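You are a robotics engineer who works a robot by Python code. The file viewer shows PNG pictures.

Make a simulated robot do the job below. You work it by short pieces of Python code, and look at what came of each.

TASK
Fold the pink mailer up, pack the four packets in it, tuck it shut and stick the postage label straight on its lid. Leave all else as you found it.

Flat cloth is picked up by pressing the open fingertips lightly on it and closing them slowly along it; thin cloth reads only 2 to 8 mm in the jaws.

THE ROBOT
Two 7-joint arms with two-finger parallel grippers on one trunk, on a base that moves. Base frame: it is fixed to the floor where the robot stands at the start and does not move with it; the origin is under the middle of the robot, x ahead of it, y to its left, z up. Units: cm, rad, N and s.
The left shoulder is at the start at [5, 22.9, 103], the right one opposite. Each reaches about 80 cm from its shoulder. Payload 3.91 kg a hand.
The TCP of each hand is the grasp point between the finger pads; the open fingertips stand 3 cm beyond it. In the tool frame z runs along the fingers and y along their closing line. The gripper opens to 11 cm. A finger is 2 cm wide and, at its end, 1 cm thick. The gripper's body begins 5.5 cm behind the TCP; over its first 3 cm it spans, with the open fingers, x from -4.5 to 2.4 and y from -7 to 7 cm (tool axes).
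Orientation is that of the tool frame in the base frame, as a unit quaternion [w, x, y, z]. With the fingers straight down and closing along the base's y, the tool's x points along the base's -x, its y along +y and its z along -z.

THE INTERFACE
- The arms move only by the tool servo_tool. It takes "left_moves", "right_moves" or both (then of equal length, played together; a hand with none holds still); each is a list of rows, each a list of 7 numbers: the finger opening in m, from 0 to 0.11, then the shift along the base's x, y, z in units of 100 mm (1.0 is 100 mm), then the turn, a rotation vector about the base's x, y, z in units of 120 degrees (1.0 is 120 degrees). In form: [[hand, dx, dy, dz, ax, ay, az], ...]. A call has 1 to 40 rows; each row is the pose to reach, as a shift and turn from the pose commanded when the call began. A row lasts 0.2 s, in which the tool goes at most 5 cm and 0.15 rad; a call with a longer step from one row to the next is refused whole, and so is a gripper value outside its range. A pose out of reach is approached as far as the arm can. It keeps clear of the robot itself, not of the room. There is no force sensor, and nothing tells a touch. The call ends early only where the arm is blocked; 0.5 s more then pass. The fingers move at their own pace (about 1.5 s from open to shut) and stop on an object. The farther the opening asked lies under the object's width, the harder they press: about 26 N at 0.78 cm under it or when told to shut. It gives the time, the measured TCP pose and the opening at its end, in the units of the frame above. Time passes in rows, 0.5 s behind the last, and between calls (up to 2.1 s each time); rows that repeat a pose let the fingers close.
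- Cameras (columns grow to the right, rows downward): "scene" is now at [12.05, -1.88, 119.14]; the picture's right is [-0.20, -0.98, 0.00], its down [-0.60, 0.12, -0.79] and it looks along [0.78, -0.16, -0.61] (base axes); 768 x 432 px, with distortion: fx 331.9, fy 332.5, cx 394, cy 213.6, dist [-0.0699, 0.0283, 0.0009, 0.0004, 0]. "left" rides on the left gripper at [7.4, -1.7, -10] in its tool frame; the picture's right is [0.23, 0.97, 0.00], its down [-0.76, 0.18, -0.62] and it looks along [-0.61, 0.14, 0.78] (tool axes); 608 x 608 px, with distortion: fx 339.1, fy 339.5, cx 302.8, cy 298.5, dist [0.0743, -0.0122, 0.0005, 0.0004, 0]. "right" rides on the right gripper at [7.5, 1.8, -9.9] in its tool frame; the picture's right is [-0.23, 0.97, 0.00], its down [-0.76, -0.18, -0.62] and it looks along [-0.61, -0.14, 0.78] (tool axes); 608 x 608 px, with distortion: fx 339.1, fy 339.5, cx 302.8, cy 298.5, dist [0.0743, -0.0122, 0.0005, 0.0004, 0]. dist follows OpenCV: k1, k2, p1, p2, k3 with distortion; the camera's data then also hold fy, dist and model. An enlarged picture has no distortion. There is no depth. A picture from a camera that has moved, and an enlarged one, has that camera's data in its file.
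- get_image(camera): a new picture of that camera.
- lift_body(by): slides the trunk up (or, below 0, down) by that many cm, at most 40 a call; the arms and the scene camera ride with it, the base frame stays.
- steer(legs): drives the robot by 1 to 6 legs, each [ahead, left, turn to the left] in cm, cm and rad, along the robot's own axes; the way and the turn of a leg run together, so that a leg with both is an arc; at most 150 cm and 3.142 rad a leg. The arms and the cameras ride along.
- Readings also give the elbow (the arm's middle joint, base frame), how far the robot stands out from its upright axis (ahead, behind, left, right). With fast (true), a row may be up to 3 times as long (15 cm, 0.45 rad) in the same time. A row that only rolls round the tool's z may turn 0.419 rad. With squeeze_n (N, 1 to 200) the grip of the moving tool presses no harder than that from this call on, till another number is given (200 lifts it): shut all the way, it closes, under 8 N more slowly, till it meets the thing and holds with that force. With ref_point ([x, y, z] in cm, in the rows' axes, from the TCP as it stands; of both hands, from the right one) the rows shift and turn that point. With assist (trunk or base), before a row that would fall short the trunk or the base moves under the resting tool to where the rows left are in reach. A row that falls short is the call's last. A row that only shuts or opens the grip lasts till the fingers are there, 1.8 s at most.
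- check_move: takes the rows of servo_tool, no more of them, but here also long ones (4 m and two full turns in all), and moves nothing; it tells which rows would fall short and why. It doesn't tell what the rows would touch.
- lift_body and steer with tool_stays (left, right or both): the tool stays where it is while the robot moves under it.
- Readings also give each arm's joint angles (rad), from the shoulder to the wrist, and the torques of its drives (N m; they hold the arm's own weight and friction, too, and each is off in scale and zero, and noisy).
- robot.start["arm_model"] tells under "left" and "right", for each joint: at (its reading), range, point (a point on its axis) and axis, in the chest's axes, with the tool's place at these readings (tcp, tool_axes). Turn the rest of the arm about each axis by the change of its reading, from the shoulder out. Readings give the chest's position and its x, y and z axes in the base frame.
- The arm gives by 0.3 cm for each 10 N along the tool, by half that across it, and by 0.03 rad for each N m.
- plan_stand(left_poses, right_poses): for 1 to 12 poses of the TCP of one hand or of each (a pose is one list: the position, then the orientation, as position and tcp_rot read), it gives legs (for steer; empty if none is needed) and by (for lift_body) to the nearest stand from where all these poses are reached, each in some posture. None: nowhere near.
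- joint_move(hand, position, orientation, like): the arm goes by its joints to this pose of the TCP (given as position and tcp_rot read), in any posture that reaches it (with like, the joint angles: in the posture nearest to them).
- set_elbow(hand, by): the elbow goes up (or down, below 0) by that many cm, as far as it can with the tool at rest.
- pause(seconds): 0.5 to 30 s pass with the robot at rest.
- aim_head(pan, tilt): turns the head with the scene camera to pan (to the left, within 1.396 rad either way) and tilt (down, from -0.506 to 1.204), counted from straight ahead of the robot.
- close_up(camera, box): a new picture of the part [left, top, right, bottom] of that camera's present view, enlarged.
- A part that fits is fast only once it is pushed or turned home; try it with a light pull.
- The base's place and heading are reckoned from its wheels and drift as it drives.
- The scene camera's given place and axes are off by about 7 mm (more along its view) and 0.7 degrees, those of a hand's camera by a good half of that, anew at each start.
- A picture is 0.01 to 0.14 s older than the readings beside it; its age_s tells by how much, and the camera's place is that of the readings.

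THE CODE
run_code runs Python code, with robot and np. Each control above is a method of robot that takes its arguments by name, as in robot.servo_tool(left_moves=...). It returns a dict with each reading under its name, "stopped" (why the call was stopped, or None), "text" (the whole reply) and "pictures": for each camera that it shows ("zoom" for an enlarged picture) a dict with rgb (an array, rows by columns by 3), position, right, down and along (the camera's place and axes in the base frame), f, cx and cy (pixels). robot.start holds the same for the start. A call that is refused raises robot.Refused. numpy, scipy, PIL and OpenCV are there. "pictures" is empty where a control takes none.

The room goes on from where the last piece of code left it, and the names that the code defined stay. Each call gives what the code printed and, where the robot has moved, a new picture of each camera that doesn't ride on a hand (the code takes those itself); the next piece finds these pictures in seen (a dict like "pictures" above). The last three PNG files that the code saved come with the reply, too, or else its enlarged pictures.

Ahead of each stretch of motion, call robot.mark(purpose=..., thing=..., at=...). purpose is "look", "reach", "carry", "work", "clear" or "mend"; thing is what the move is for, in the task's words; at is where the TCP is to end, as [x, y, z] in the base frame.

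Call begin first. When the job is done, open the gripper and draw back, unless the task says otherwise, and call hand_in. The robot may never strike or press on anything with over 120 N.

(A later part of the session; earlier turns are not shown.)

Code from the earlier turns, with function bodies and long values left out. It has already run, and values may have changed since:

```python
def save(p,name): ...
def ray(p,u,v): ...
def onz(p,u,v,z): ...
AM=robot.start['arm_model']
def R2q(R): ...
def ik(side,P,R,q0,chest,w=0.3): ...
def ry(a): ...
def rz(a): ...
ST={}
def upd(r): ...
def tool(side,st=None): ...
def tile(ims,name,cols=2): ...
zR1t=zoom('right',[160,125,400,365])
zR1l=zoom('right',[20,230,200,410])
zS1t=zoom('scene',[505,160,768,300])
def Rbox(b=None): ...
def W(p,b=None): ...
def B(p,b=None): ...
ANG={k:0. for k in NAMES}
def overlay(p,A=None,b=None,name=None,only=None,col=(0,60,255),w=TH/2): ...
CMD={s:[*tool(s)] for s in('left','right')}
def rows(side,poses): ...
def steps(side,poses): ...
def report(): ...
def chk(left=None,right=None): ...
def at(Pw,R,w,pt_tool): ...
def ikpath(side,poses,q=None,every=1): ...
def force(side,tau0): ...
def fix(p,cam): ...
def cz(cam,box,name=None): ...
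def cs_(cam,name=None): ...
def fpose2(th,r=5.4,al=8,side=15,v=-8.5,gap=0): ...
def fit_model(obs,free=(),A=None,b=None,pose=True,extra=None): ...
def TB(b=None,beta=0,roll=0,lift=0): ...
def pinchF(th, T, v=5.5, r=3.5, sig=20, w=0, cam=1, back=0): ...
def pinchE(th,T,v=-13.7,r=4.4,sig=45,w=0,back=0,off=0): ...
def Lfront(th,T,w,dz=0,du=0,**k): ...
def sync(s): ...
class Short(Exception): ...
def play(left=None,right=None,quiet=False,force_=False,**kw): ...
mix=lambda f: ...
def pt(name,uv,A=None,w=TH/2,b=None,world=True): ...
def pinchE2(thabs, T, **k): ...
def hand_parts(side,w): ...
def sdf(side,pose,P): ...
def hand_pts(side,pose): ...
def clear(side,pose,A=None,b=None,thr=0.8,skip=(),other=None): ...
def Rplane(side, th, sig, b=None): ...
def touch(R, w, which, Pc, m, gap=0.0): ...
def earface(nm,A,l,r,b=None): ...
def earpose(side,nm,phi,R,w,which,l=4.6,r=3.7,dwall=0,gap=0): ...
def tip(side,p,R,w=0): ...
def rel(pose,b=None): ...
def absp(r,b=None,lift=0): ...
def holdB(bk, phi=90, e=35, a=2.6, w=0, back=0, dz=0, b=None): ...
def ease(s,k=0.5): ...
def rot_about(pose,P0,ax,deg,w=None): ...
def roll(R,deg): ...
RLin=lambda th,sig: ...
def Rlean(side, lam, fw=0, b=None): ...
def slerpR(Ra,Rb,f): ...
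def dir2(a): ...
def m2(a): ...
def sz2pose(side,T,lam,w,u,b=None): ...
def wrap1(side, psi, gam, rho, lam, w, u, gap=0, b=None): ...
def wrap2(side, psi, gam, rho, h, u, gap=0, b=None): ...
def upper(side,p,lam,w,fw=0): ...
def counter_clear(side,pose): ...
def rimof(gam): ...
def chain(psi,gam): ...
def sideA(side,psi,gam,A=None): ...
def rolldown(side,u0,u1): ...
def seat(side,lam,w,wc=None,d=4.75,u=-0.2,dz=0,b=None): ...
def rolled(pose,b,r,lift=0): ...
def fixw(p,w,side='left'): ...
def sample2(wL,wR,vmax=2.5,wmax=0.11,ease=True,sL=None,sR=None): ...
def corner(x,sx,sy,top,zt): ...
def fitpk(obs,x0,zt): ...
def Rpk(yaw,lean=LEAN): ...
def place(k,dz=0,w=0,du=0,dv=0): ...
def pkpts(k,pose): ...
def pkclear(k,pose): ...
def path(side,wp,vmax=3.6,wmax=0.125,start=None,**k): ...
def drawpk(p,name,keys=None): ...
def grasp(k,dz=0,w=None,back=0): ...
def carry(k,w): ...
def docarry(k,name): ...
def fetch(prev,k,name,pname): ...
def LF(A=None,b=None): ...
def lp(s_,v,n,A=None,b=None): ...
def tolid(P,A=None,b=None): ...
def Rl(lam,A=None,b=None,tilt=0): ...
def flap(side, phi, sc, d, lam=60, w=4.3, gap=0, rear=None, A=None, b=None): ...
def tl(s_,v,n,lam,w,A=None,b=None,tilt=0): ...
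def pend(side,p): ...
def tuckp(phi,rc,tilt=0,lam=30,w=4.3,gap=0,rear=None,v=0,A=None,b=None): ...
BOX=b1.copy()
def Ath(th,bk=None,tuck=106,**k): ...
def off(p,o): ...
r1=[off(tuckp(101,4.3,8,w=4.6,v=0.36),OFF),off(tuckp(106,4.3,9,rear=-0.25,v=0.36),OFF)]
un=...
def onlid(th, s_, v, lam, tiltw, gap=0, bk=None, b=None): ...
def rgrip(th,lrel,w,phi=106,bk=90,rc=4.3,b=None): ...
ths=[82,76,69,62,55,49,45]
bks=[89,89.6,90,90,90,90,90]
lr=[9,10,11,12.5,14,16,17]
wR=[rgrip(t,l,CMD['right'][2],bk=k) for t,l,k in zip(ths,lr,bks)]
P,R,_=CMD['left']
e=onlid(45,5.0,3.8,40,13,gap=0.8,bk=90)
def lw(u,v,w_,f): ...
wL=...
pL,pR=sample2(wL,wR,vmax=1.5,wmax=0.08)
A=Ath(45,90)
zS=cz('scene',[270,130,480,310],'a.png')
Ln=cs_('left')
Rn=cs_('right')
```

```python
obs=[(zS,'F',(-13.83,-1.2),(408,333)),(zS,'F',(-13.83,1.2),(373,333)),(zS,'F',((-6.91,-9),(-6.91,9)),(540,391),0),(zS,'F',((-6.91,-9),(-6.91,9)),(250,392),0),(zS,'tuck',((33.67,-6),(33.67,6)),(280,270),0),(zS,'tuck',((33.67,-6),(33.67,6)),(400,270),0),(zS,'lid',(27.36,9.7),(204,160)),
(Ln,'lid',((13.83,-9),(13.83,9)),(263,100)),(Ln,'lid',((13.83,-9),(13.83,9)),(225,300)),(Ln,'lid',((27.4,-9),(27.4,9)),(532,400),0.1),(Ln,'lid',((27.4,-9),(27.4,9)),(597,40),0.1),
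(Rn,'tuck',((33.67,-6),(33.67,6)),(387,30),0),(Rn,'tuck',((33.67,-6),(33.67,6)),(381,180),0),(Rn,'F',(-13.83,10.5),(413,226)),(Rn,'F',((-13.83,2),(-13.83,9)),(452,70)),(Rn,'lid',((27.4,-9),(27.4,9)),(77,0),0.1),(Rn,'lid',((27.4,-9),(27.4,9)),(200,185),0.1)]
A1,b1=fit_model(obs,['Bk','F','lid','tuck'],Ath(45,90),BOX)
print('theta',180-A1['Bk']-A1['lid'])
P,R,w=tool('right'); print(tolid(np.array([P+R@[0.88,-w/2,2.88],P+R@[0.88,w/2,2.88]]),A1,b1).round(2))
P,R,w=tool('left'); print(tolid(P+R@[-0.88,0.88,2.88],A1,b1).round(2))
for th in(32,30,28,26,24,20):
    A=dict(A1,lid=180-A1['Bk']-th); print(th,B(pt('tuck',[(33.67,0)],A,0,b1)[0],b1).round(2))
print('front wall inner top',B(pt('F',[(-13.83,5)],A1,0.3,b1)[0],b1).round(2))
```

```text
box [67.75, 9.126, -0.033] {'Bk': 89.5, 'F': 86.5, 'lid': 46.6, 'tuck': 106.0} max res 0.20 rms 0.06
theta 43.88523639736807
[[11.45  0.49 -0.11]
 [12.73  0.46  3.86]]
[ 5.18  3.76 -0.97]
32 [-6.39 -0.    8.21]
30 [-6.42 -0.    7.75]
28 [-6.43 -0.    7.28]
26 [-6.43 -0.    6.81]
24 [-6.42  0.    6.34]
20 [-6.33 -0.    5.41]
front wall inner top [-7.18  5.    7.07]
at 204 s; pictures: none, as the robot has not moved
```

```python
BOX=b1.copy(); ANG.update(Bk=89.5)
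bk=89.5
wR=[rgrip(40.5,19,4.55,bk=bk),rgrip(37,21,4.55,bk=bk),rgrip(33.5,23,4.9,bk=bk),rgrip(30.5,25,4.9,bk=bk)]
wL=[onlid(40.5,5.0,3.8,40,11,gap=0.15,bk=bk),onlid(37,5.0,3.8,40,9.5,gap=-0.1,bk=bk),onlid(33.5,5.0,3.8,40,8,gap=-0.15,bk=bk),onlid(30.5,5.0,3.8,40,7,gap=-0.15,bk=bk)]
print(steps('left',wL),steps('right',wR),[clear('right',c,Ath(t,bk),other=a,thr=0.4) for t,a,c in zip((40.5,37,33.5,30.5),wL,wR)])
robot.mark(purpose='work',thing='pink mailer (guide the tuck flap inside the front wall)',at=wR[-1][0].tolist())
play(left=wL,right=wR)
A=Ath(30.5,bk)
zS=cz('scene',[280,180,480,310],'a.png'); Rn=cs_('right','b.png'); overlay(Rn,A,name='c.png',only=['lid','tuck','F'],w=0)
```

```text
(np.float64(0.9784993767386783), np.float64(0.0355636227893347)) (np.float64(0.8414061169232376), np.float64(0.04416059120373484)) [['lid/tip- 0.23', 'tuck/tip+ -0.23'], ['lid/tip- 0.20', 'tuck/tip+ -0.22'], ['tuck/tip+ -0.22'], ['lid/tip- 0.32', 'tuck/tip+ -0.22']]
left P [71.74 13.8  92.43] err [ 0.18 -0.18  0.05] rot err [-0.  0. -0.] w 0.0 
   q [1.815, 0.613, -2.066, 1.569, -0.649, 0.841, -1.031] tau [11.66, -2.11, 6.02, -1.72, 0.36, 0.04, -0.15]
right P [62.12  9.11 93.7 ] err [-0.3   0.13 -0.06] rot err [0.   0.   0.01] w 4.94 
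   q [1.871, 0.489, -2.011, 2.26, 0.757, -0.829, 0.438] tau [11.05, 0.92, 5.0, -2.59, -0.58, -0.28, -0.05]
t 205.2 chest [22.65, 9.19, 111.07] stopped None
at 205 s; pictures: scene, a.png, b.png, c.png
```

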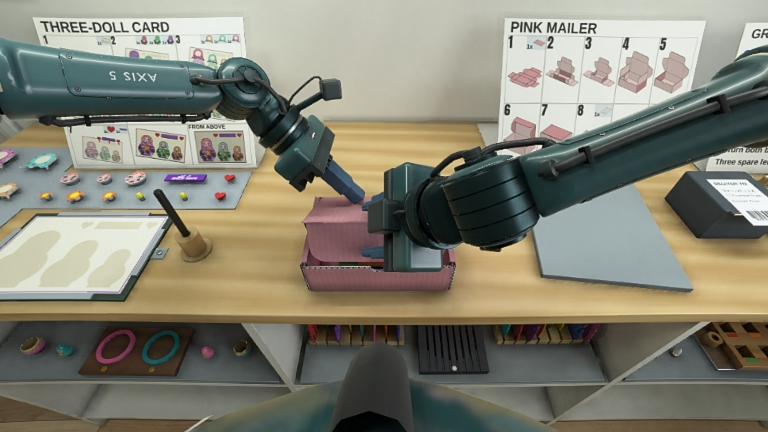

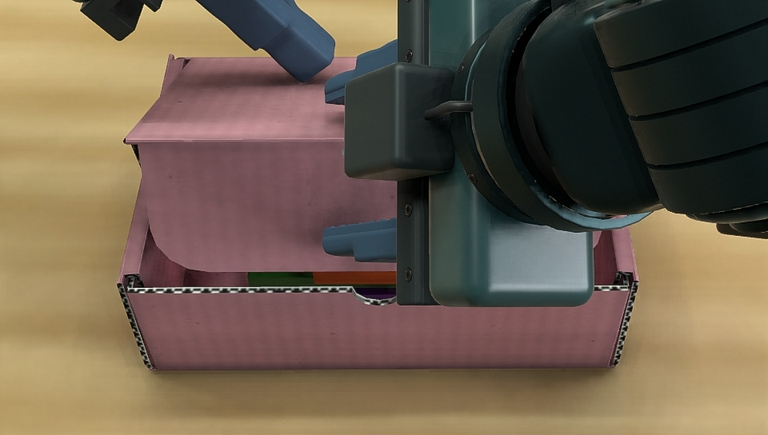

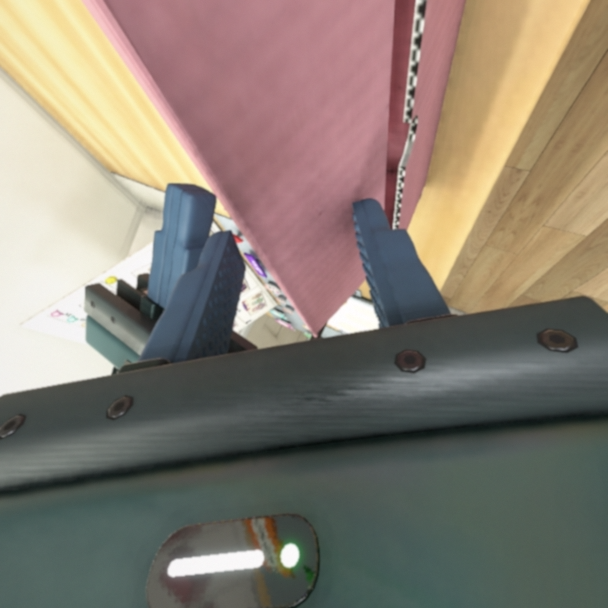

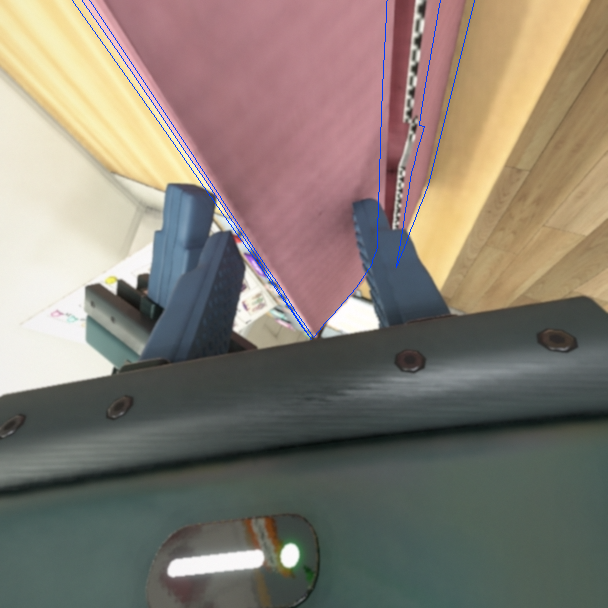

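```python
Ln=cs_('left','c.png'); zR=cz('right',[330,0,490,240],'b.png')
obs=[(zS,'F',(-13.83,-1.2),(397,290)),(zS,'F',(-13.83,1.2),(356,290)),(zS,'F',((-13.83,2),(-13.83,9)),(200,290)),(zS,'F',((-6.91,-9),(-6.91,9)),(580,368),0),(zS,'F',((-6.91,-9),(-6.91,9)),(180,370),0),(zS,'tuck',((33.67,-6),(33.67,6)),(220,271),0),(zS,'tuck',((33.67,-6),(33.67,6)),(330,271),0),(zS,'lid',(27.36,9.7),(126,141)),(zS,'lid',((13.83,-9),(13.83,9)),(240,57),0),
(Rn,'tuck',((33.67,-6),(33.67,6)),(395,10),0),(Rn,'tuck',((33.67,-6),(33.67,6)),(387,180),0),(Rn,'F',((-13.83,2),(-13.83,9)),(420,10)),(Rn,'F',((-13.83,2),(-13.83,9)),(397,215)),(Rn,'F',((-6.91,-9),(-6.91,9)),(464,10),0),(Rn,'F',((-6.91,-9),(-6.91,9)),(429,170),0),(Rn,'lid',((27.4,-9),(27.4,9)),(82,0),0.05),(Rn,'lid',((27.4,-9),(27.4,9)),(215,195),0.05)]
A1,b1=fit_model(obs,['Bk','F','lid','tuck'],Ath(30.5,89),BOX)
print('theta',180-A1['Bk']-A1['lid'])
P,R,w=tool('right'); print(tolid(np.array([P+R@[0.88,-w/2,2.88],P+R@[0.88,w/2,2.88]]),A1,b1).round(2))
P,R,w=tool('left'); print(tolid(P+R@[-0.88,0.88,2.88],A1,b1).round(2))
print('tip',B(pt('tuck',[(33.67,0)],A1,0,b1)[0],b1).round(2),'front wall inner top',B(pt('F',[(-13.83,5)],A1,0.3,b1)[0],b1).round(2))
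overlay(zR,A1,b1,'a.png',only=['tuck','F'],w=0.15)
```

```text
box [68.114, 9.074, -0.027] {'Bk': 91.5, 'F': 86.1, 'lid': 58.6, 'tuck': 102.7} max res 0.42 rms 0.10
theta 29.936900005543997
[[10.62  0.55 -0.35]
 [12.76  0.55  4.1 ]]
[ 5.22  3.65 -0.13]
tip [-7.   -0.    7.84] front wall inner top [-7.23  5.    7.06]
at 205 s; pictures: c.png, b.png, a.png
```

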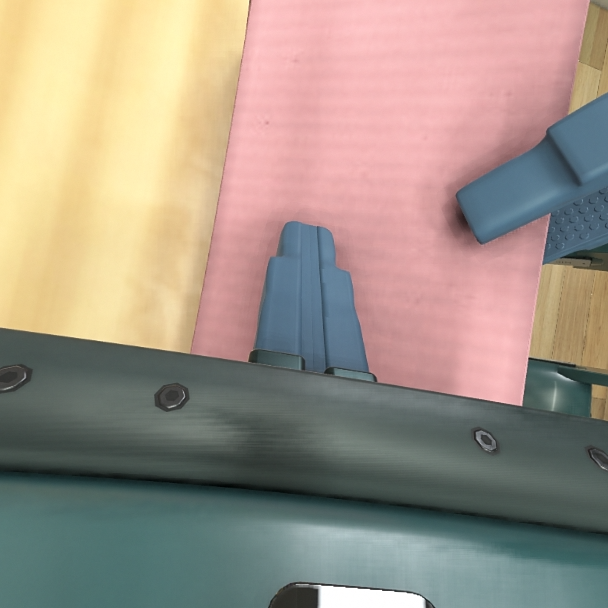

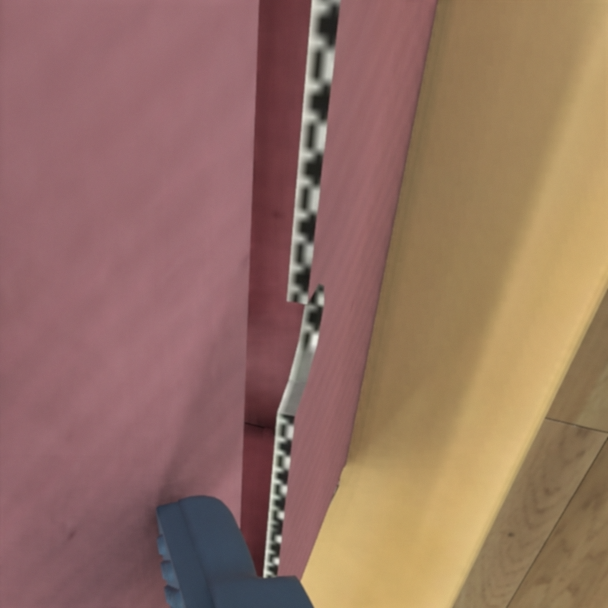

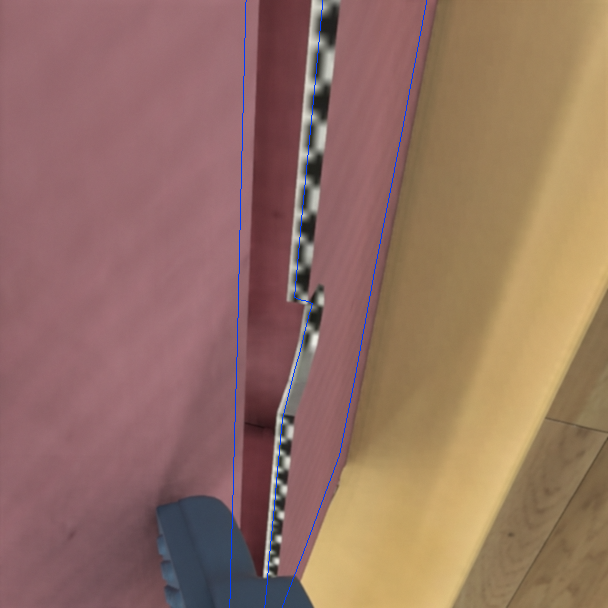

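```python
BOX=b1.copy(); bk=90.5; ANG.update(Bk=bk,F=86.5)
def rg2(th,lrel,phi,ex=0.12):
    p=rgrip(th,lrel,4.9,phi=phi,bk=bk,rc=4.55); return (p[0]+Rbox()@[ex,0,0.12],p[1],p[2])
wR=[rg2(29.8,25,106),rg2(28.8,25,107.5),rg2(26.5,26,107.5),rg2(24,27.5,107),rg2(21.5,29,105)]
wL=[onlid(t,5.2,3.7,40,ti,gap=g,bk=bk) for t,ti,g in((29.8,7,-0.3),(28.8,6.5,-0.35),(26.5,6,-0.35),(24,5,-0.35),(21.5,4,-0.35))]
print([(B(p[0])-B(CMD['right'][0])).round(2) for p in wR]); print([(B(p[0])-B(CMD['left'][0])).round(2) for p in wL])
print([clear('right',c,Ath(t,bk,ph),other=a,thr=0.4) for t,ph,a,c in zip((29.8,28.8,26.5,24,21.5),(106,107.5,107.5,107,105),wL,wR)])
play(left=wL,right=wR)
zS=cz('scene',[280,180,480,310],'a.png'); Rn=cs_('right','b.png'); zR=cz('right',[330,0,490,240],'c.png')
```

```text
[array([ 0.22, -0.07, -0.27]), array([ 0.22, -0.07, -0.52]), array([ 0.05, -0.07, -1.03]), array([-0.13, -0.07, -1.59]), array([-0.38, -0.07, -2.14])]
[array([-0.07, -0.12, -0.09]), array([-0.16, -0.12, -0.2 ]), array([-0.28, -0.12, -0.39]), array([-0.42, -0.12, -0.59]), array([-0.55, -0.12, -0.79])]
[['lid/tip- 0.26', 'tuck/tip+ -0.22'], ['lid/tip- 0.31', 'tuck/tip+ -0.22'], ['lid/tip- 0.30', 'tuck/tip+ -0.21'], ['lid/tip- 0.20', 'tuck/tip+ -0.20'], ['F/tip+ 0.29', 'lid/tip- 0.15', 'tuck/tip+ -0.20']]
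left P [71.13 13.96 91.79] err [0.12 0.09 0.2 ] rot err [-0. -0.  0.] w 0.0 
   q [1.827, 0.634, -2.091, 1.637, -0.703, 0.756, -1.016] tau [11.7, -1.37, 6.14, -0.72, 0.36, 0.28, 0.06]
right P [61.71  8.92 91.6 ] err [-0.32 -0.   -0.02] rot err [-0.01  0.    0.01] w 4.94 
   q [1.773, 0.483, -2.03, 2.293, 0.538, -0.923, 0.496] tau [11.18, -0.03, 5.37, -1.43, -0.8, -0.36, 0.03]
t 206.5 chest [22.67, 9.18, 111.07] stopped None
at 207 s; pictures: scene, a.png, b.png, c.png
```

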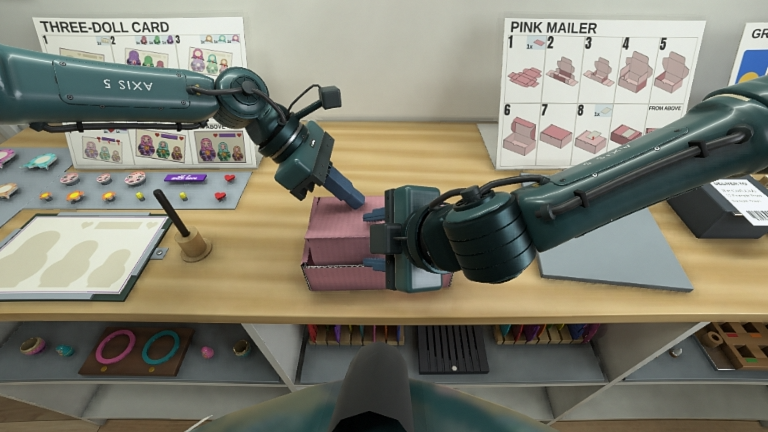

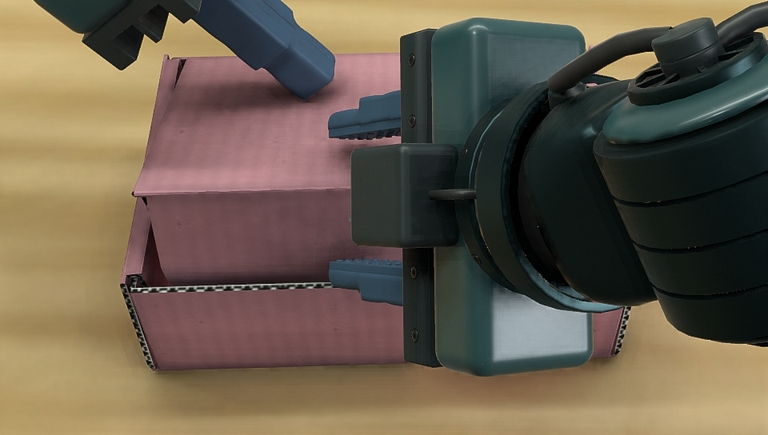

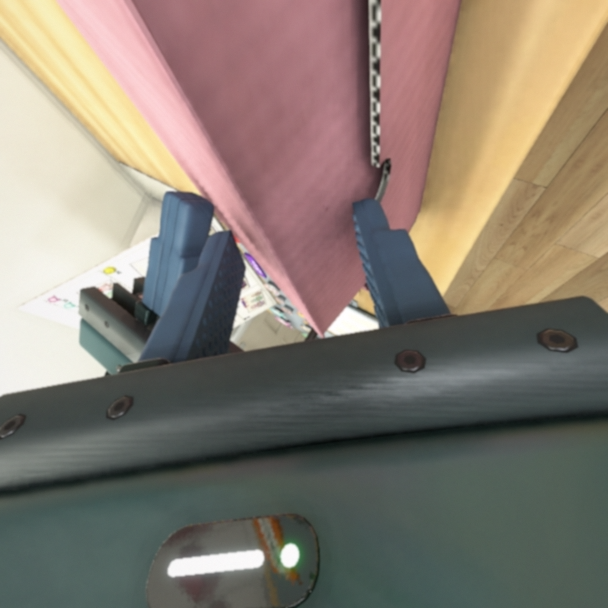

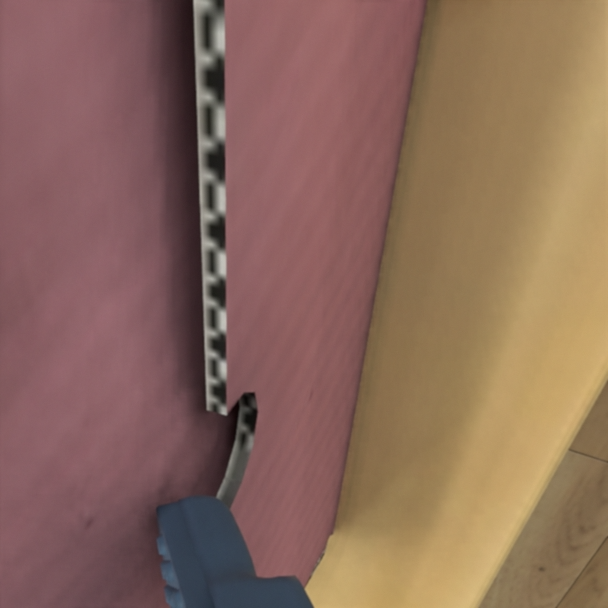

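```python
zC=cz('scene',[566,95,686,165],'a.png'); zD=cz('scene',[640,150,768,260],'b.png')
for n in('zS1t','zR1t','zR1l','S1','R1'):
    print(n,n in globals())
import os; print([f for f in os.listdir('.') if f.endswith('.png')])
```

```text
zS1t True
zR1t True
zR1l True
S1 True
R1 True
['S.png', 'mailer.png', 'r.png', 'L.png', 'a.png', 'R.png', 'c4.png', 'c2.png', 'c.png', 'f88.png', 'z1.png', 'o1.png', 'l.png', 'zS.png', 'card.png', 'c1.png', 'c3.png', 'zL.png', 'z2.png', 'pk.png', 'b.png']
at 207 s; pictures: a.png, b.png
```

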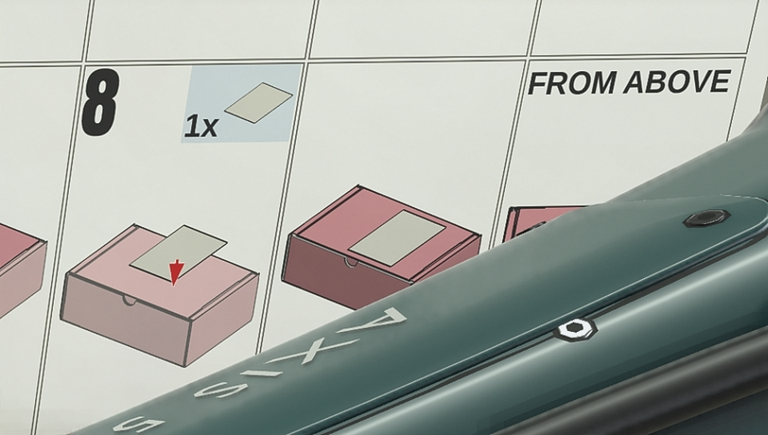

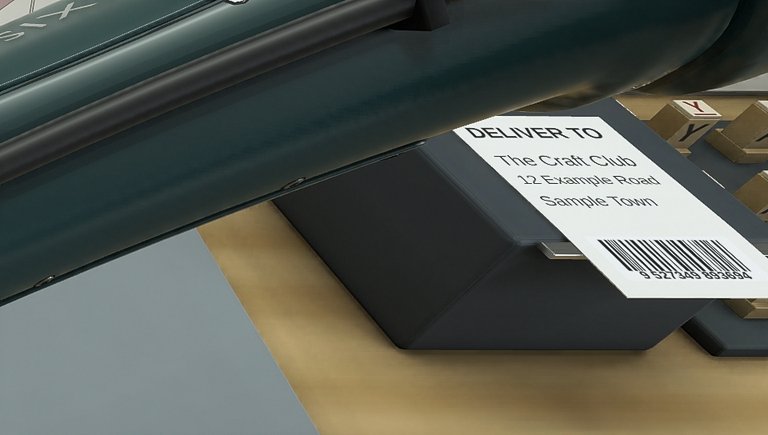

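```python
c0=onz(zD,400,349,80); c1=onz(zD,650,350,80); print('bottom front',c0,c1)
O,d=ray(zD,513,241); t=((c0-O)[:2]@d[:2])/(d[:2]@d[:2]); top=O+t*d; print('top corner',top)
for z in(top[2],top[2]+0.2):
    print(z,[onz(zD,*p,z).round(2) for p in((441,116),(617,116),(627,298),(768,298),(540,243),(550,258))])
save(zR1l,'a.png'); save(zS1t,'b.png'); save(zR1t,'c.png')
```

```text
bottom front [ 69.81 -49.76  80.  ] [ 69.36 -61.58  80.  ]
top corner [ 69.87 -49.72  87.17]
87.1692443457977 [array([ 78.15, -52.69,  87.17]), array([ 77.89, -61.17,  87.17]), array([ 66.5 , -51.92,  87.17]), array([ 66.31, -57.79,  87.17]), array([ 69.71, -50.8 ,  87.17]), array([ 68.83, -50.53,  87.17])]
87.3692443457977 [array([ 77.92, -52.37,  87.37]), array([ 77.66, -60.8 ,  87.37]), array([ 66.33, -51.61,  87.37]), array([ 66.14, -57.44,  87.37]), array([ 69.53, -50.49,  87.37]), array([ 68.65, -50.22,  87.37])]
at 207 s; pictures: a.png, b.png, c.png
```

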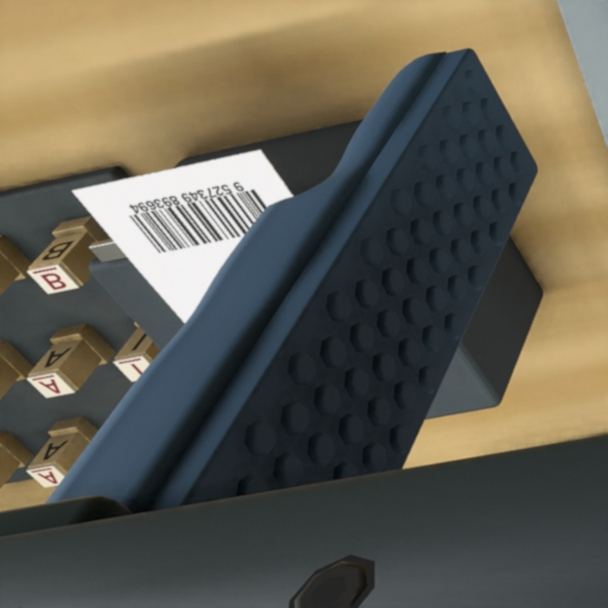

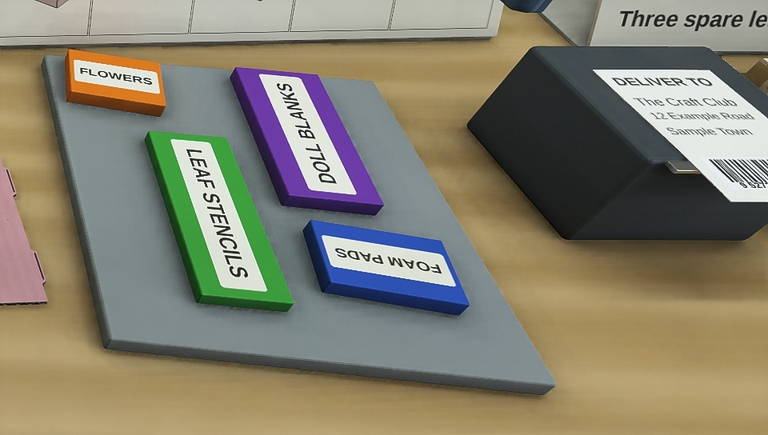

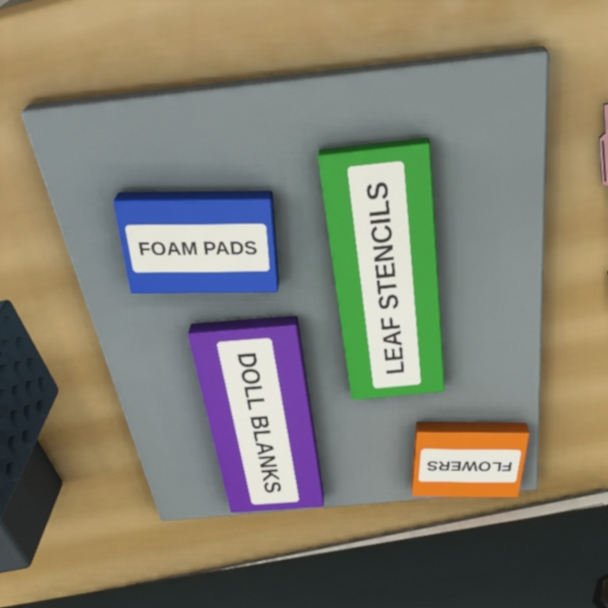

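```python
def Rlab(yaw,pitch=0):
    # hand level, pointing ahead (turned by yaw, nose down by pitch), camera to the right, '+' finger below
    return rz(np.degrees(yaw))@ry(pitch)@np.c_[[0,-1.,0],[0,0,-1.],[1.,0,0]]
print(np.linalg.det(Rlab(0)))
LB=np.array([66.3,-56.0,87.2]); LY=-0.05
preL=at(LB+[-5.0,0.3,1.2],Rlab(LY,8),2.4,[0,0,3]); gL=at(LB+[1.5,0,0],Rlab(LY),2.4,[0,0,3])
P,R,_=CMD['right']; z=R[:,2]
wp=[(P-0.8*z+Rbox()@[-0.45,0,0],R,4.9),(P-3.5*z+Rbox()@[-0.8,0,0],R,4.9),(np.array([58.0,-2.0,96.0]),slerpR(R,preL[1],0.2),2.4),(np.array([57.5,-28,95.0]),slerpR(R,preL[1],0.65),2.4),preL]
plR=path('right',wp); print(len(plR)); chk(right=plR+[gL])
q=ikpath('right',plR+[gL],every=4)
put=at(W([-4.2,-2.1,9.0]),Rlab(BOX[2],10),0,[0,0,3])
back=path('right',[at(LB+[-2,0,3.5],Rlab(LY,3),0,[0,0,3]),at([63,-30,93],Rlab(LY,8),0,[0,0,3]),at(W([-4.2,-2.1,12.0]),Rlab(BOX[2],10),0,[0,0,3]),put],start=gL)
ikpath('right',back,q=q,every=4); chk(right=plR[::2]+[gL]+back)
for i,p in enumerate(plR): print(i,clear('right',p,Ath(max(0,21.5-3*max(0,i-2)),90.5,100),thr=0.6),hand_pts('right',p)[:,2].min().round(1),end=' | ')
```

```text
1.0
22
right hand would fall short: row 4, 5, 6, 7, 8, 9, 10, 11, 12, 13, 14, 15, 16, 17, 18, 19, 20, 21, 22, 23 (row 4: joint 4 at its end (1 is at the shoulder); short by 0.4 cm and 0.0 rad; another posture of the arm reaches the last pose; with assist the robot looks for a place from which the rows are in reach)
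0 [ 1.8   0.51 -2.02  2.35  0.55 -0.95  0.51] err 0.00 0.000 elbow [ 54. -29. 116.]
4 [ 1.87  0.75 -2.03  2.51  0.56 -1.02  0.4 ] err 1.96 0.023 elbow [ 49. -35. 117.]
8 [ 1.23  1.52 -1.54  2.51  0.45 -0.65 -0.22] err 4.71 0.067 elbow [ 29. -45. 110.]
12 [ 1.47  2.06 -1.93  2.42 -0.14 -0.23  0.  ] err 0.00 0.000 elbow [ 13. -42. 112.]
16 [ 1.92  2.17 -2.23  1.96 -0.23  0.15 -0.1 ] err 0.00 0.000 elbow [ 11. -40. 104.]
20 [ 2.23  2.17 -2.4   1.6  -0.22  0.38 -0.22] err 0.00 0.000 elbow [ 14. -40. 100.]
22 [ 2.92  2.39 -2.57  1.29 -0.79  0.6  -0.04] err 0.00 0.000 elbow [ 23. -36.  89.]
0 [ 2.84  2.37 -2.53  1.36 -0.79  0.57  0.02] err 0.00 0.000 elbow [ 21. -36.  90.]
4 [ 2.62  2.31 -2.41  1.52 -0.8   0.5   0.17] err 0.00 0.000 elbow [ 17. -37.  93.]
8 [ 2.3   2.29 -2.4   1.93 -0.85  0.15  0.34] err 0.00 0.000 elbow [ 12. -38.  97.]
12 [ 1.96  1.94 -2.57  2.42 -0.74 -0.65  0.29] err 0.00 0.000 elbow [ 17. -43. 106.]
16 [ 1.33  0.91 -2.16  2.51 -0.55 -1.72  0.32] err 1.20 0.016 elbow [ 45. -38. 105.]
20 [ 1.11  0.38 -1.85  2.34 -0.43 -2.01  0.09] err 0.00 0.000 elbow [ 52. -25.  98.]
24 [ 1.03  0.25 -1.78  2.23 -0.46 -2.01  0.  ] err 0.00 0.000 elbow [ 52. -21.  95.]
27 [ 0.99  0.26 -1.83  2.16 -0.51 -1.96  0.06] err 0.00 0.000 elbow [ 52. -21.  94.]
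right hand would fall short: row 3, 4, 5, 6, 7, 8, 9, 10, 11, 12, 13, 14, 15, 16, 17, 18, 19, 20, 21, 22, 23, 24, 25, 26, 27, 28, 29, 30, 31, 32, 33, 34 (row 3: joint 4 at its end (1 is at the shoulder); short by 3.2 cm and 0.07 rad; another posture of the arm reaches the last pose; with assist the robot looks for a place from which the rows are in reach)
0 ['lid/tip- 0.38'] 87.9 | 1 [] 89.2 | 2 [] 90.7 | 3 [] 91.4 | 4 [] 92.0 | 5 [] 92.3 | 6 [] 92.3 | 7 [] 92.3 | 8 [] 92.2 | 9 [] 92.1 | 10 [] 91.9 | 11 [] 91.7 | 12 [] 91.1 | 13 [] 90.3 | 14 [] 89.4 | 15 [] 88.5 | 16 [] 87.6 | 17 [] 86.7 | 18 [] 85.9 | 19 [] 85.2 | 20 [] 84.6 | 21 [] 83.9 |
at 207 s; pictures: scene
```

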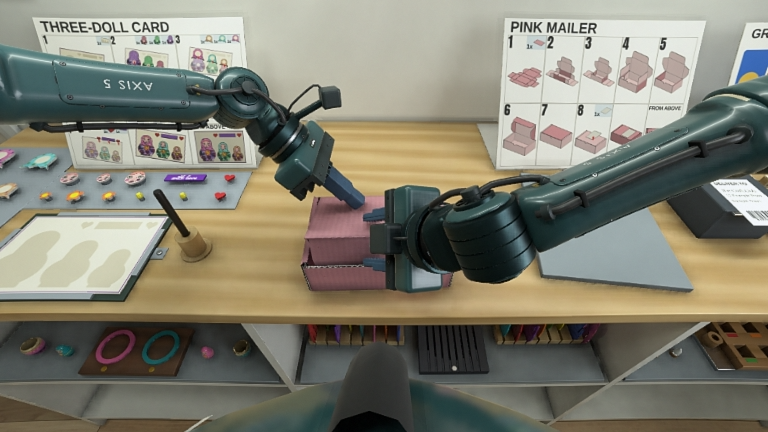

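```python
rgR=np.array(AM['right']['range']); rgL=np.array(AM['left']['range'])
def iktest(side,poses,dc,q=None,show=4):
    ax=np.array(ST['chest axes']).T; c=np.array(ST['chest position'])+dc; q=np.array(q if q is not None else ST[side+'_joint angles']); rg=np.array(AM[side]['range']); worst=9; em=0; out=[]
    for i,(P,R,w) in enumerate(poses):
        for _ in range(3): q,e,er=ik(side,ax.T@(P-c),ax.T@R,q,np.zeros(3))
        m=min((q-rg[:,0]).min(),(rg[:,1]-q).min()); worst=min(worst,m); em=max(em,e); out.append(q.copy())
    return worst,em,out
mid=at([62,-8,94],slerpR(CMD['right'][1],Rl(30,Ath(90,90),tilt=-25),1.0),4.9,[0,0,3])
for dc in((-8,0,0),(-12,0,0),(-8,-10,0),(-12,-10,0),(-12,-18,0),(-8,-10,-6),(-12,-10,-6),(0,0,10),(0,0,-10)):
    dc=np.array(dc,float); st=off(mid,dc*0.9)
    p1=path('right',[preL,gL],start=st)
    w1,e1,o1=iktest('right',[off(mid,dc)]+p1,dc,q=[1.8,0.9,-1.9,2.1,1.0,-0.9,0.2]); w2,e2,o2=iktest('right',back,dc,q=o1[-1])
    pl_=onlid(0,10.5,-2.1,35,0); pl2=at(W([4.0,-2.1,7.3]),Rl(-35,Ath(90,90),tilt=-10),0,[0,0,3]); w3,e3,o3=iktest('left',[pl2,pl_],dc)
    print(dc,'to label %.2f/%.1f back %.2f/%.1f left %.2f/%.1f'%(w1,e1,w2,e2,w3,e3),o1[-1].round(1),o2[-1].round(1),o3[0].round(1))
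print(robot.plan_stand(right_poses=[list(p[0])+list(R2q(p[1])) for p in(preL,gL,put)],left_poses=[list(p[0])+list(R2q(p[1])) for p in(pl2,pl_)])['text'])
```

```text
[-8.  0.  0.] to label 0.00/6.3 back 0.00/14.0 left 0.43/0.0 [ 3.   2.4 -2.6  1.4  2.1 -0.5 -2.9] [ 1.3  0.2 -1.9  2.  -0.2 -1.8  0.3] [ 1.8  0.4 -2.1  1.3 -0.8  0.7 -1.1]
[-12.   0.   0.] to label 0.00/10.8 back 0.00/9.6 left 0.48/0.0 [ 2.4  1.8 -2.6  1.5  2.8 -0.1 -3. ] [ 1.1  0.3 -1.8  1.9  2.8  1.6 -3. ] [ 1.7  0.3 -2.   1.1 -0.7  0.8 -1.2]
[ -8. -10.   0.] to label 0.00/0.0 back 0.00/0.6 left 0.42/0.0 [ 1.7  1.3 -2.5  1.5  1.8  0.9 -1.7] [ 1.1 -0.  -1.8  1.7  2.9  1.8 -3. ] [ 1.8  0.6 -2.1  1.4 -0.8  0.7 -1.2]
[-12. -10.   0.] to label 0.06/0.0 back 0.00/0.7 left 0.47/0.0 [ 1.6  1.2 -2.5  1.4  1.9  0.9 -1.6] [ 1.1 -0.  -1.7  1.6  2.9  1.6 -3. ] [ 1.7  0.5 -2.   1.2 -0.7  0.8 -1.3]
[-12. -18.   0.] to label 0.00/0.0 back 0.04/0.0 left 0.47/0.0 [ 1.6  1.2 -2.5  1.6 -1.  -1.   1.2] [ 1.3 -0.4 -2.   1.3  0.1 -1.6  0.4] [ 1.7  0.7 -2.   1.2 -0.7  0.9 -1.5]
[ -8. -10.  -6.] to label 0.17/0.0 back 0.00/2.0 left 0.45/0.0 [ 1.7  1.5 -2.3  1.6  1.8  0.6 -1.8] [ 1.2 -0.  -1.7  1.8  2.9  1.8 -3. ] [ 1.9  0.6 -2.1  1.4 -0.8  0.8 -1.2]
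[-12. -10.  -6.] to label 0.00/0.1 back 0.02/0.0 left 0.49/0.0 [ 1.9  1.3 -2.6  1.5 -1.3 -0.7  1.5] [ 1.5 -0.1 -1.9  1.7  0.2 -1.7  0.4] [ 1.8  0.5 -2.   1.2 -0.7  0.9 -1.3]
[ 0.  0. 10.] to label 0.00/3.6 back 0.00/11.4 left 0.17/0.0 [ 3.   2.6 -2.5  1.3  2.  -0.6 -3. ] [ 0.9  0.2 -2.   1.9 -0.6 -1.8  0.3] [ 1.7  0.3 -2.4  1.6 -0.9  0.2 -0.9]
[  0.   0. -10.] to label 0.14/0.0 back 0.00/7.0 left 0.41/0.0 [ 2.8  2.3 -2.4  1.5  2.1 -0.5 -2.8] [ 0.8  0.2 -1.4  2.3 -0.6 -1.9 -0.5] [ 2.1  0.5 -2.2  1.7 -0.8  0.6 -0.8]
legs: []
by: -10.0
at 207 s; pictures: scene
```

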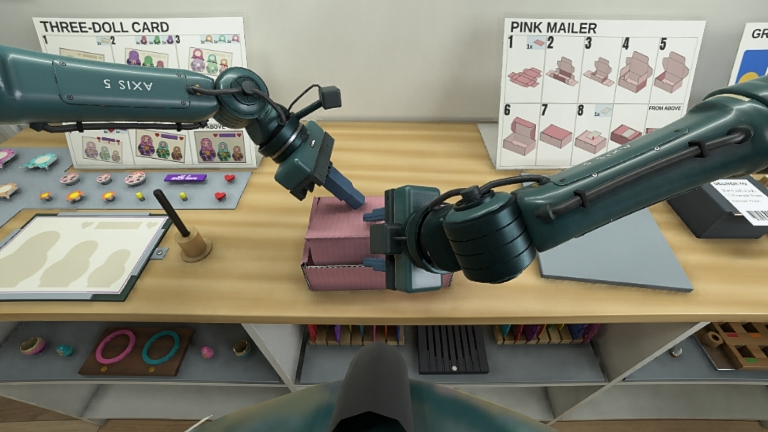

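```python
P,R,_=CMD['right']; z=R[:,2]
out1=(P-0.8*z+Rbox()@[-0.45,0,0],R,4.9); out2=(P-3.2*z+Rbox()@[-0.5,0,0],R,4.9); out3=(np.array([62.5,-3.5,96.0]),slerpR(R,Rlab(0,45),0.15),2.4)
def trip(dc):
    dc=np.array(dc,float); sh=lambda p:off(p,-dc)
    a=[at([58.5,-32,91.5],Rlab(LY,15),2.4,[0,0,3]),at([60,-48,89.5],Rlab(LY,9),2.4,[0,0,3]),preL,gL,at(LB+[-1.5,0,3.0],Rlab(LY,3),0,[0,0,3]),at([63,-42,92],Rlab(LY,6),0,[0,0,3]),at([63,-25,92.5],Rlab(LY,8),0,[0,0,3]),at([63,-8,92.5],Rlab(LY,10),0,[0,0,3]),at(W([-4.2,-2.1,11.5]),Rlab(BOX[2],10),0,[0,0,3]),put,off(put,np.array([-4,0,0.7]))]
    return [out1,out2,out3]+[sh(p) for p in a]
for dc in((-8,-10,0),(-12,-10,0),(-8,-16,0),(-12,-16,0),(-15,-14,0),(-8,-20,0),(-12,-20,0),(-10,-16,-6),(-12,-12,-6),(-10,-16,5)):
    t=robot.check_move(right_moves=rows('right',trip(dc)))['text']; print(dc,t[:230])
```

```text
(-8, -10, 0) right hand would fall short: row 4, 5 (row 4: joint 4 at its end (1 is at the shoulder); short by 14.2 cm and 0.576 rad; another posture of the arm reaches the last pose; with assist the robot looks for a place from which the rows
(-12, -10, 0) every row is in reach
(-8, -16, 0) right hand would fall short: row 4, 5 (row 4: joint 4 at its end (1 is at the shoulder); short by 9.8 cm and 0.576 rad; another posture of the arm reaches the last pose; with assist the robot looks for a place from which the rows 
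(-12, -16, 0) every row is in reach
(-15, -14, 0) every row is in reach
(-8, -20, 0) right hand would fall short: row 4, 5 (row 4: joint 4 at its end (1 is at the shoulder); short by 6.8 cm and 0.559 rad; another posture of the arm reaches the last pose; with assist the robot looks for a place from which the rows 
(-12, -20, 0) every row is in reach
(-10, -16, -6) right hand would fall short: row 4, 5, 12, 13, 14 (row 4: joint 4 at its end (1 is at the shoulder); short by 9.0 cm and 0.524 rad; another posture of the arm reaches the last pose; with assist the robot looks for a place from whi
(-12, -12, -6) every row is in reach
(-10, -16, 5) every row is in reach
at 207 s; pictures: scene
```

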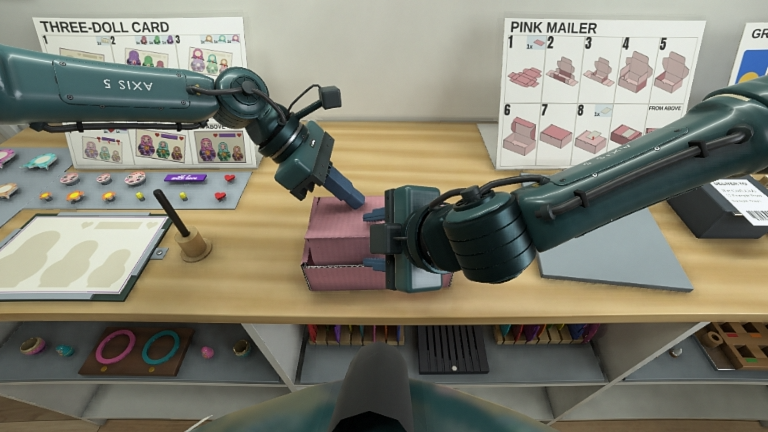

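```python
half=(P-0.25*z+Rbox()@[-0.35,0,0],R,4.9)
out3=(np.array([61.5,-1.5,96.5]),slerpR(R,Rlab(0,45),0.15),4.9)
plR=[half,out1]+path('right',[out2,out3],start=out1,vmax=2.2)
ths=[21.5,21,19.5,17,13.5,10,6.5,3.3,0.6,-1.2,-1.8]
plL=[onlid(t,5.2,3.7,40,max(0,4*t/21.5),gap=-0.35 if t>0 else -0.38,bk=90.3) for t in ths]
print(len(plR),[clear('right',c,Ath(t,90.3,100),other=a,thr=0.3) for t,a,c in zip(ths,plL,plR)])
robot.mark(purpose='work',thing='pink mailer (press the lid shut)',at=plL[-1][0].tolist())
tl0=np.array(ST['left_joint torques'])
play(left=plL,right=plR)
print(force('left',tl0))
zS=cz('scene',[280,180,480,310],'a.png'); Ln=cs_('left','b.png'); Rn=cs_('right','c.png')
```

```text
9 [['lid/tip- 0.15', 'tuck/tip+ -0.13'], ['lid/tip- 0.25'], [], [], [], [], [], [], []]
left P [70.43 13.9  89.95] err [-0.1   0.01  0.45] rot err [-0.01 -0.   -0.  ] w 0.0 
   q [1.813, 0.654, -2.121, 1.703, -0.775, 0.648, -1.018] tau [9.73, -1.15, 3.78, -0.82, -0.37, 0.16, -0.02]
right P [61.25 -1.44 96.37] err [-0.25  0.06 -0.13] rot err [-0.    0.    0.01] w 4.93 
   q [2.056, 0.866, -2.152, 2.47, 0.764, -0.806, 0.23] tau [9.75, -2.41, 5.31, -1.23, -0.34, 0.11, 0.02]
t 208.9 chest [22.64, 9.19, 111.02] stopped None
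[-1.   -0.68  5.48]
at 209 s; pictures: scene, a.png, b.png, c.png
```

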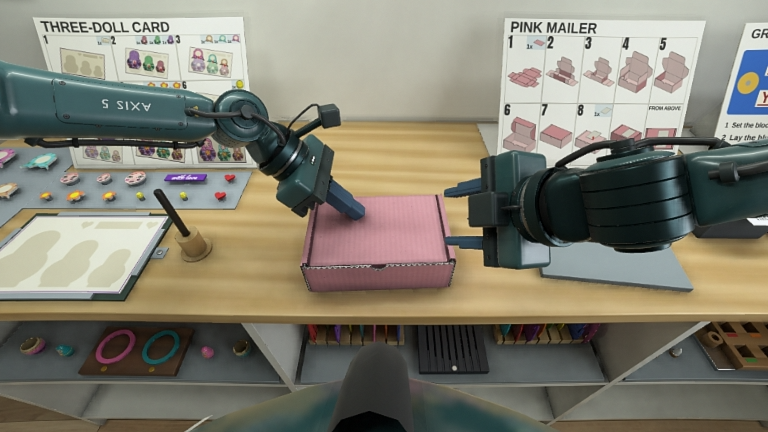

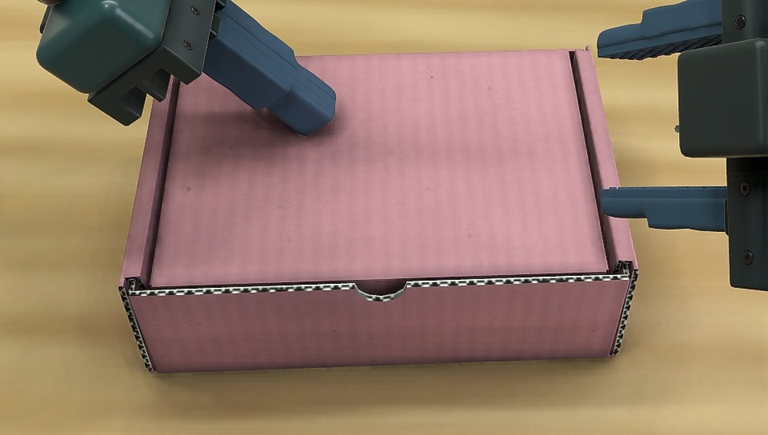

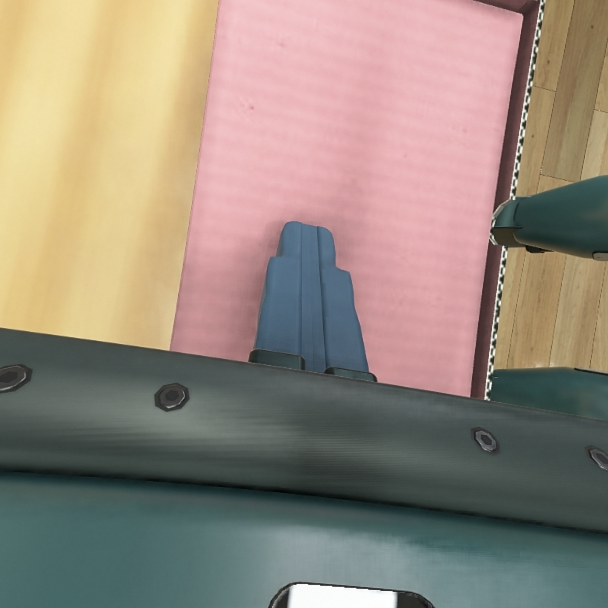

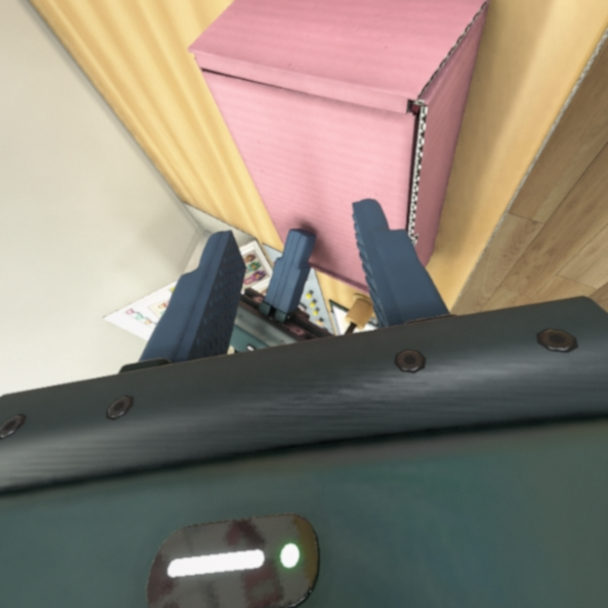

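```python
P,R,_=CMD['left']
pl=path('left',[(P+[0,0,1.2],R,0),(P+Rbox()@[1.5,3.5,5.5],R,0)],vmax=2.0)
robot.mark(purpose='clear',thing='pink mailer (let go of the lid)',at=pl[-1][0].tolist())
play(left=pl)
zS=cz('scene',[280,180,480,310],'a.png'); Ln=cs_('left','b.png'); Rn=cs_('right'); zR=cz('right',[300,20,480,200],'c.png')
```

```text
left P [72.07 17.4  95.01] err [-0.05  0.06  0.01] rot err [-0.  0. -0.] w 0.0 
   q [1.904, 0.731, -2.093, 1.669, -0.712, 0.808, -1.061] tau [12.62, -1.1, 7.29, -2.24, 0.54, -0.21, -0.09]
right P [61.3  -1.43 96.38] err [-0.2   0.07 -0.12] rot err [-0.01  0.    0.01] w 4.93 
   q [2.054, 0.864, -2.152, 2.47, 0.761, -0.808, 0.232] tau [9.14, -2.07, 5.04, -1.0, -0.42, 0.16, 0.03]
t 210.2 chest [22.69, 9.19, 111.12] stopped None
at 210 s; pictures: scene, a.png, b.png, c.png
```

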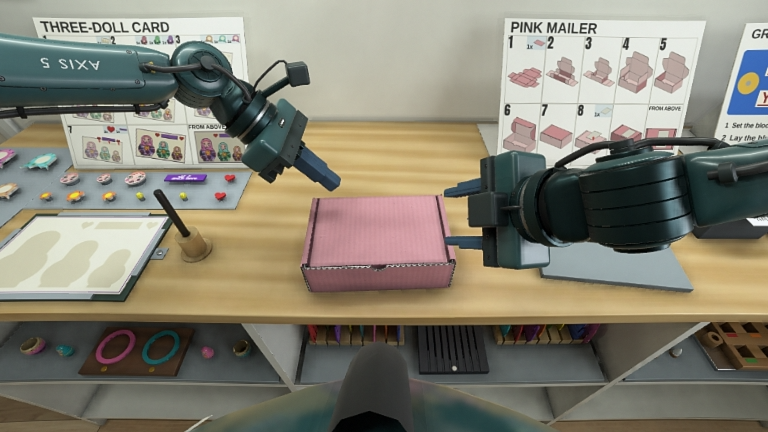

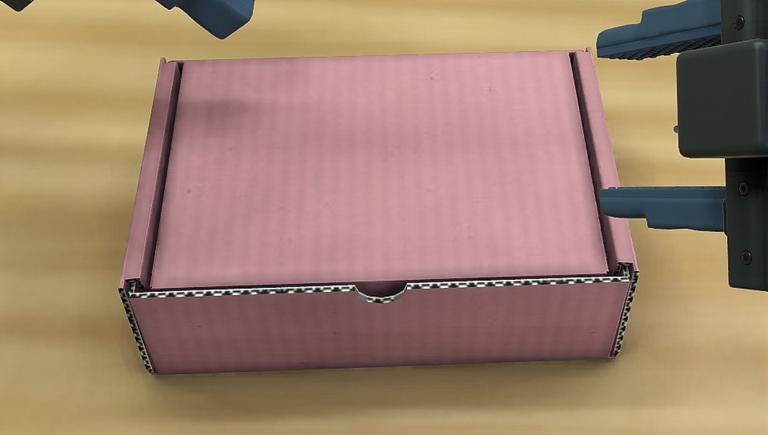

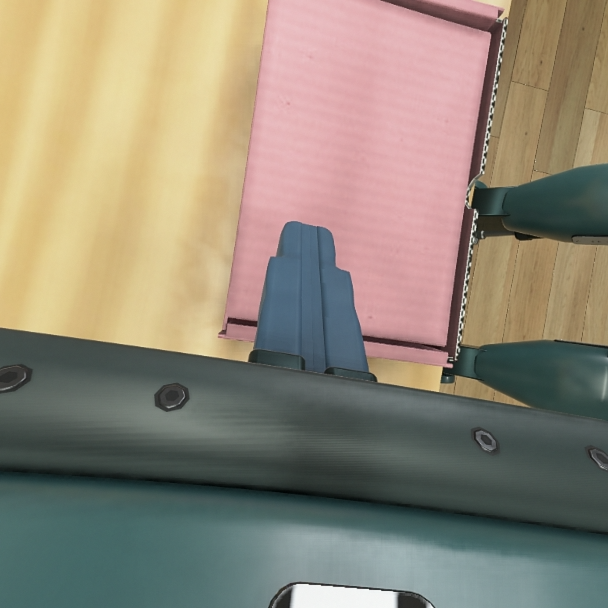

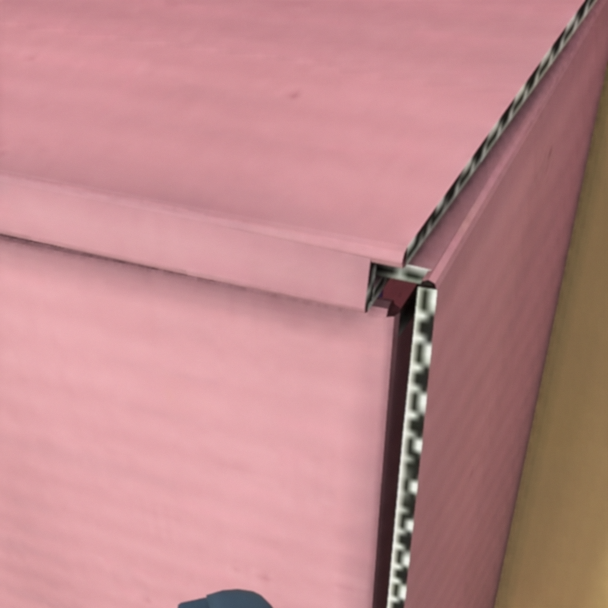

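```python
obs=[(zS,'F',(-13.83,-1.2),(405,287)),(zS,'F',(-13.83,1.2),(357,289)),(zS,'F',((-6.91,-9),(-6.91,9)),(590,359),0),(zS,'F',((-6.91,-9),(-6.91,9)),(180,374),0),(zS,'lid',(27.36,9.7),(152,287)),(zS,'lid',(27.36,-9.7),(607,272)),(zS,'lid',(13.83,9.7),(184,61)),(zS,'lid',(13.83,-9.7),(569,51)),
(Ln,'lid',(27.36,-9.7),(489,31)),(Ln,'lid',(27.36,9.7),(447,346)),(Ln,'lid',(13.83,9.7),(227,317)),(Ln,'F',(-13.83,-10.5),(506,19)),(Ln,'F',(-13.83,10.5),(455,360)),(zR,'lid',(27.36,-9.7),(395,316)),(zR,'F',(-13.83,-10.5),(427,289))]
A1,b1=fit_model(obs,['Bk','F','lid'],Ath(-1.5,90,90),BOX); print('theta',180-A1['Bk']-A1['lid'])
BOX=b1.copy(); ANG.update(A1)
robot.mark(purpose='reach',thing='postage label',at=gL[0].tolist())
r=upd(robot.steer(legs=[[-13,-15.5,0]],tool_stays='left')); print(r['stopped'],r['robot x, y, heading'],r['chest position'])
sync('left'); sync('right'); report()
S=cs_('scene'); zS=cz('scene',[200,130,440,290]); overlay(zS,name='a.png',only=['lid','F','rL','rR']); zD=cz('scene',[530,120,750,260],'b.png'); Ln=cs_('left'); overlay(Ln,name='c.png',only=['lid','F'])
```

```text
box [68.373, 9.237, 0.007] {'Bk': 91.6, 'F': 85.4, 'lid': 89.8} max res 0.21 rms 0.08
theta -1.3492448820957605
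None [9.28, -5.91, -0.038] [9.48, -5.78, 111.24]
left P [72.3  17.44 94.89] err [0. 0. 0.] rot err [0. 0. 0.] w 0.0 
   q [1.656, 0.571, -1.92, 0.677, -0.583, 1.415, -1.588] tau [15.74, -0.7, 4.69, -2.27, 0.75, -0.03, -0.04]
right P [ 48.09 -16.19  96.42] err [0. 0. 0.] rot err [0. 0. 0.] w 4.93 
   q [2.053, 0.864, -2.152, 2.47, 0.759, -0.808, 0.234] tau [9.19, -2.02, 5.03, -1.07, -0.4, 0.19, 0.01]
t 214.9 chest [9.48, -5.78, 111.24] stopped None
at 215 s; pictures: scene, a.png, b.png, c.png
```

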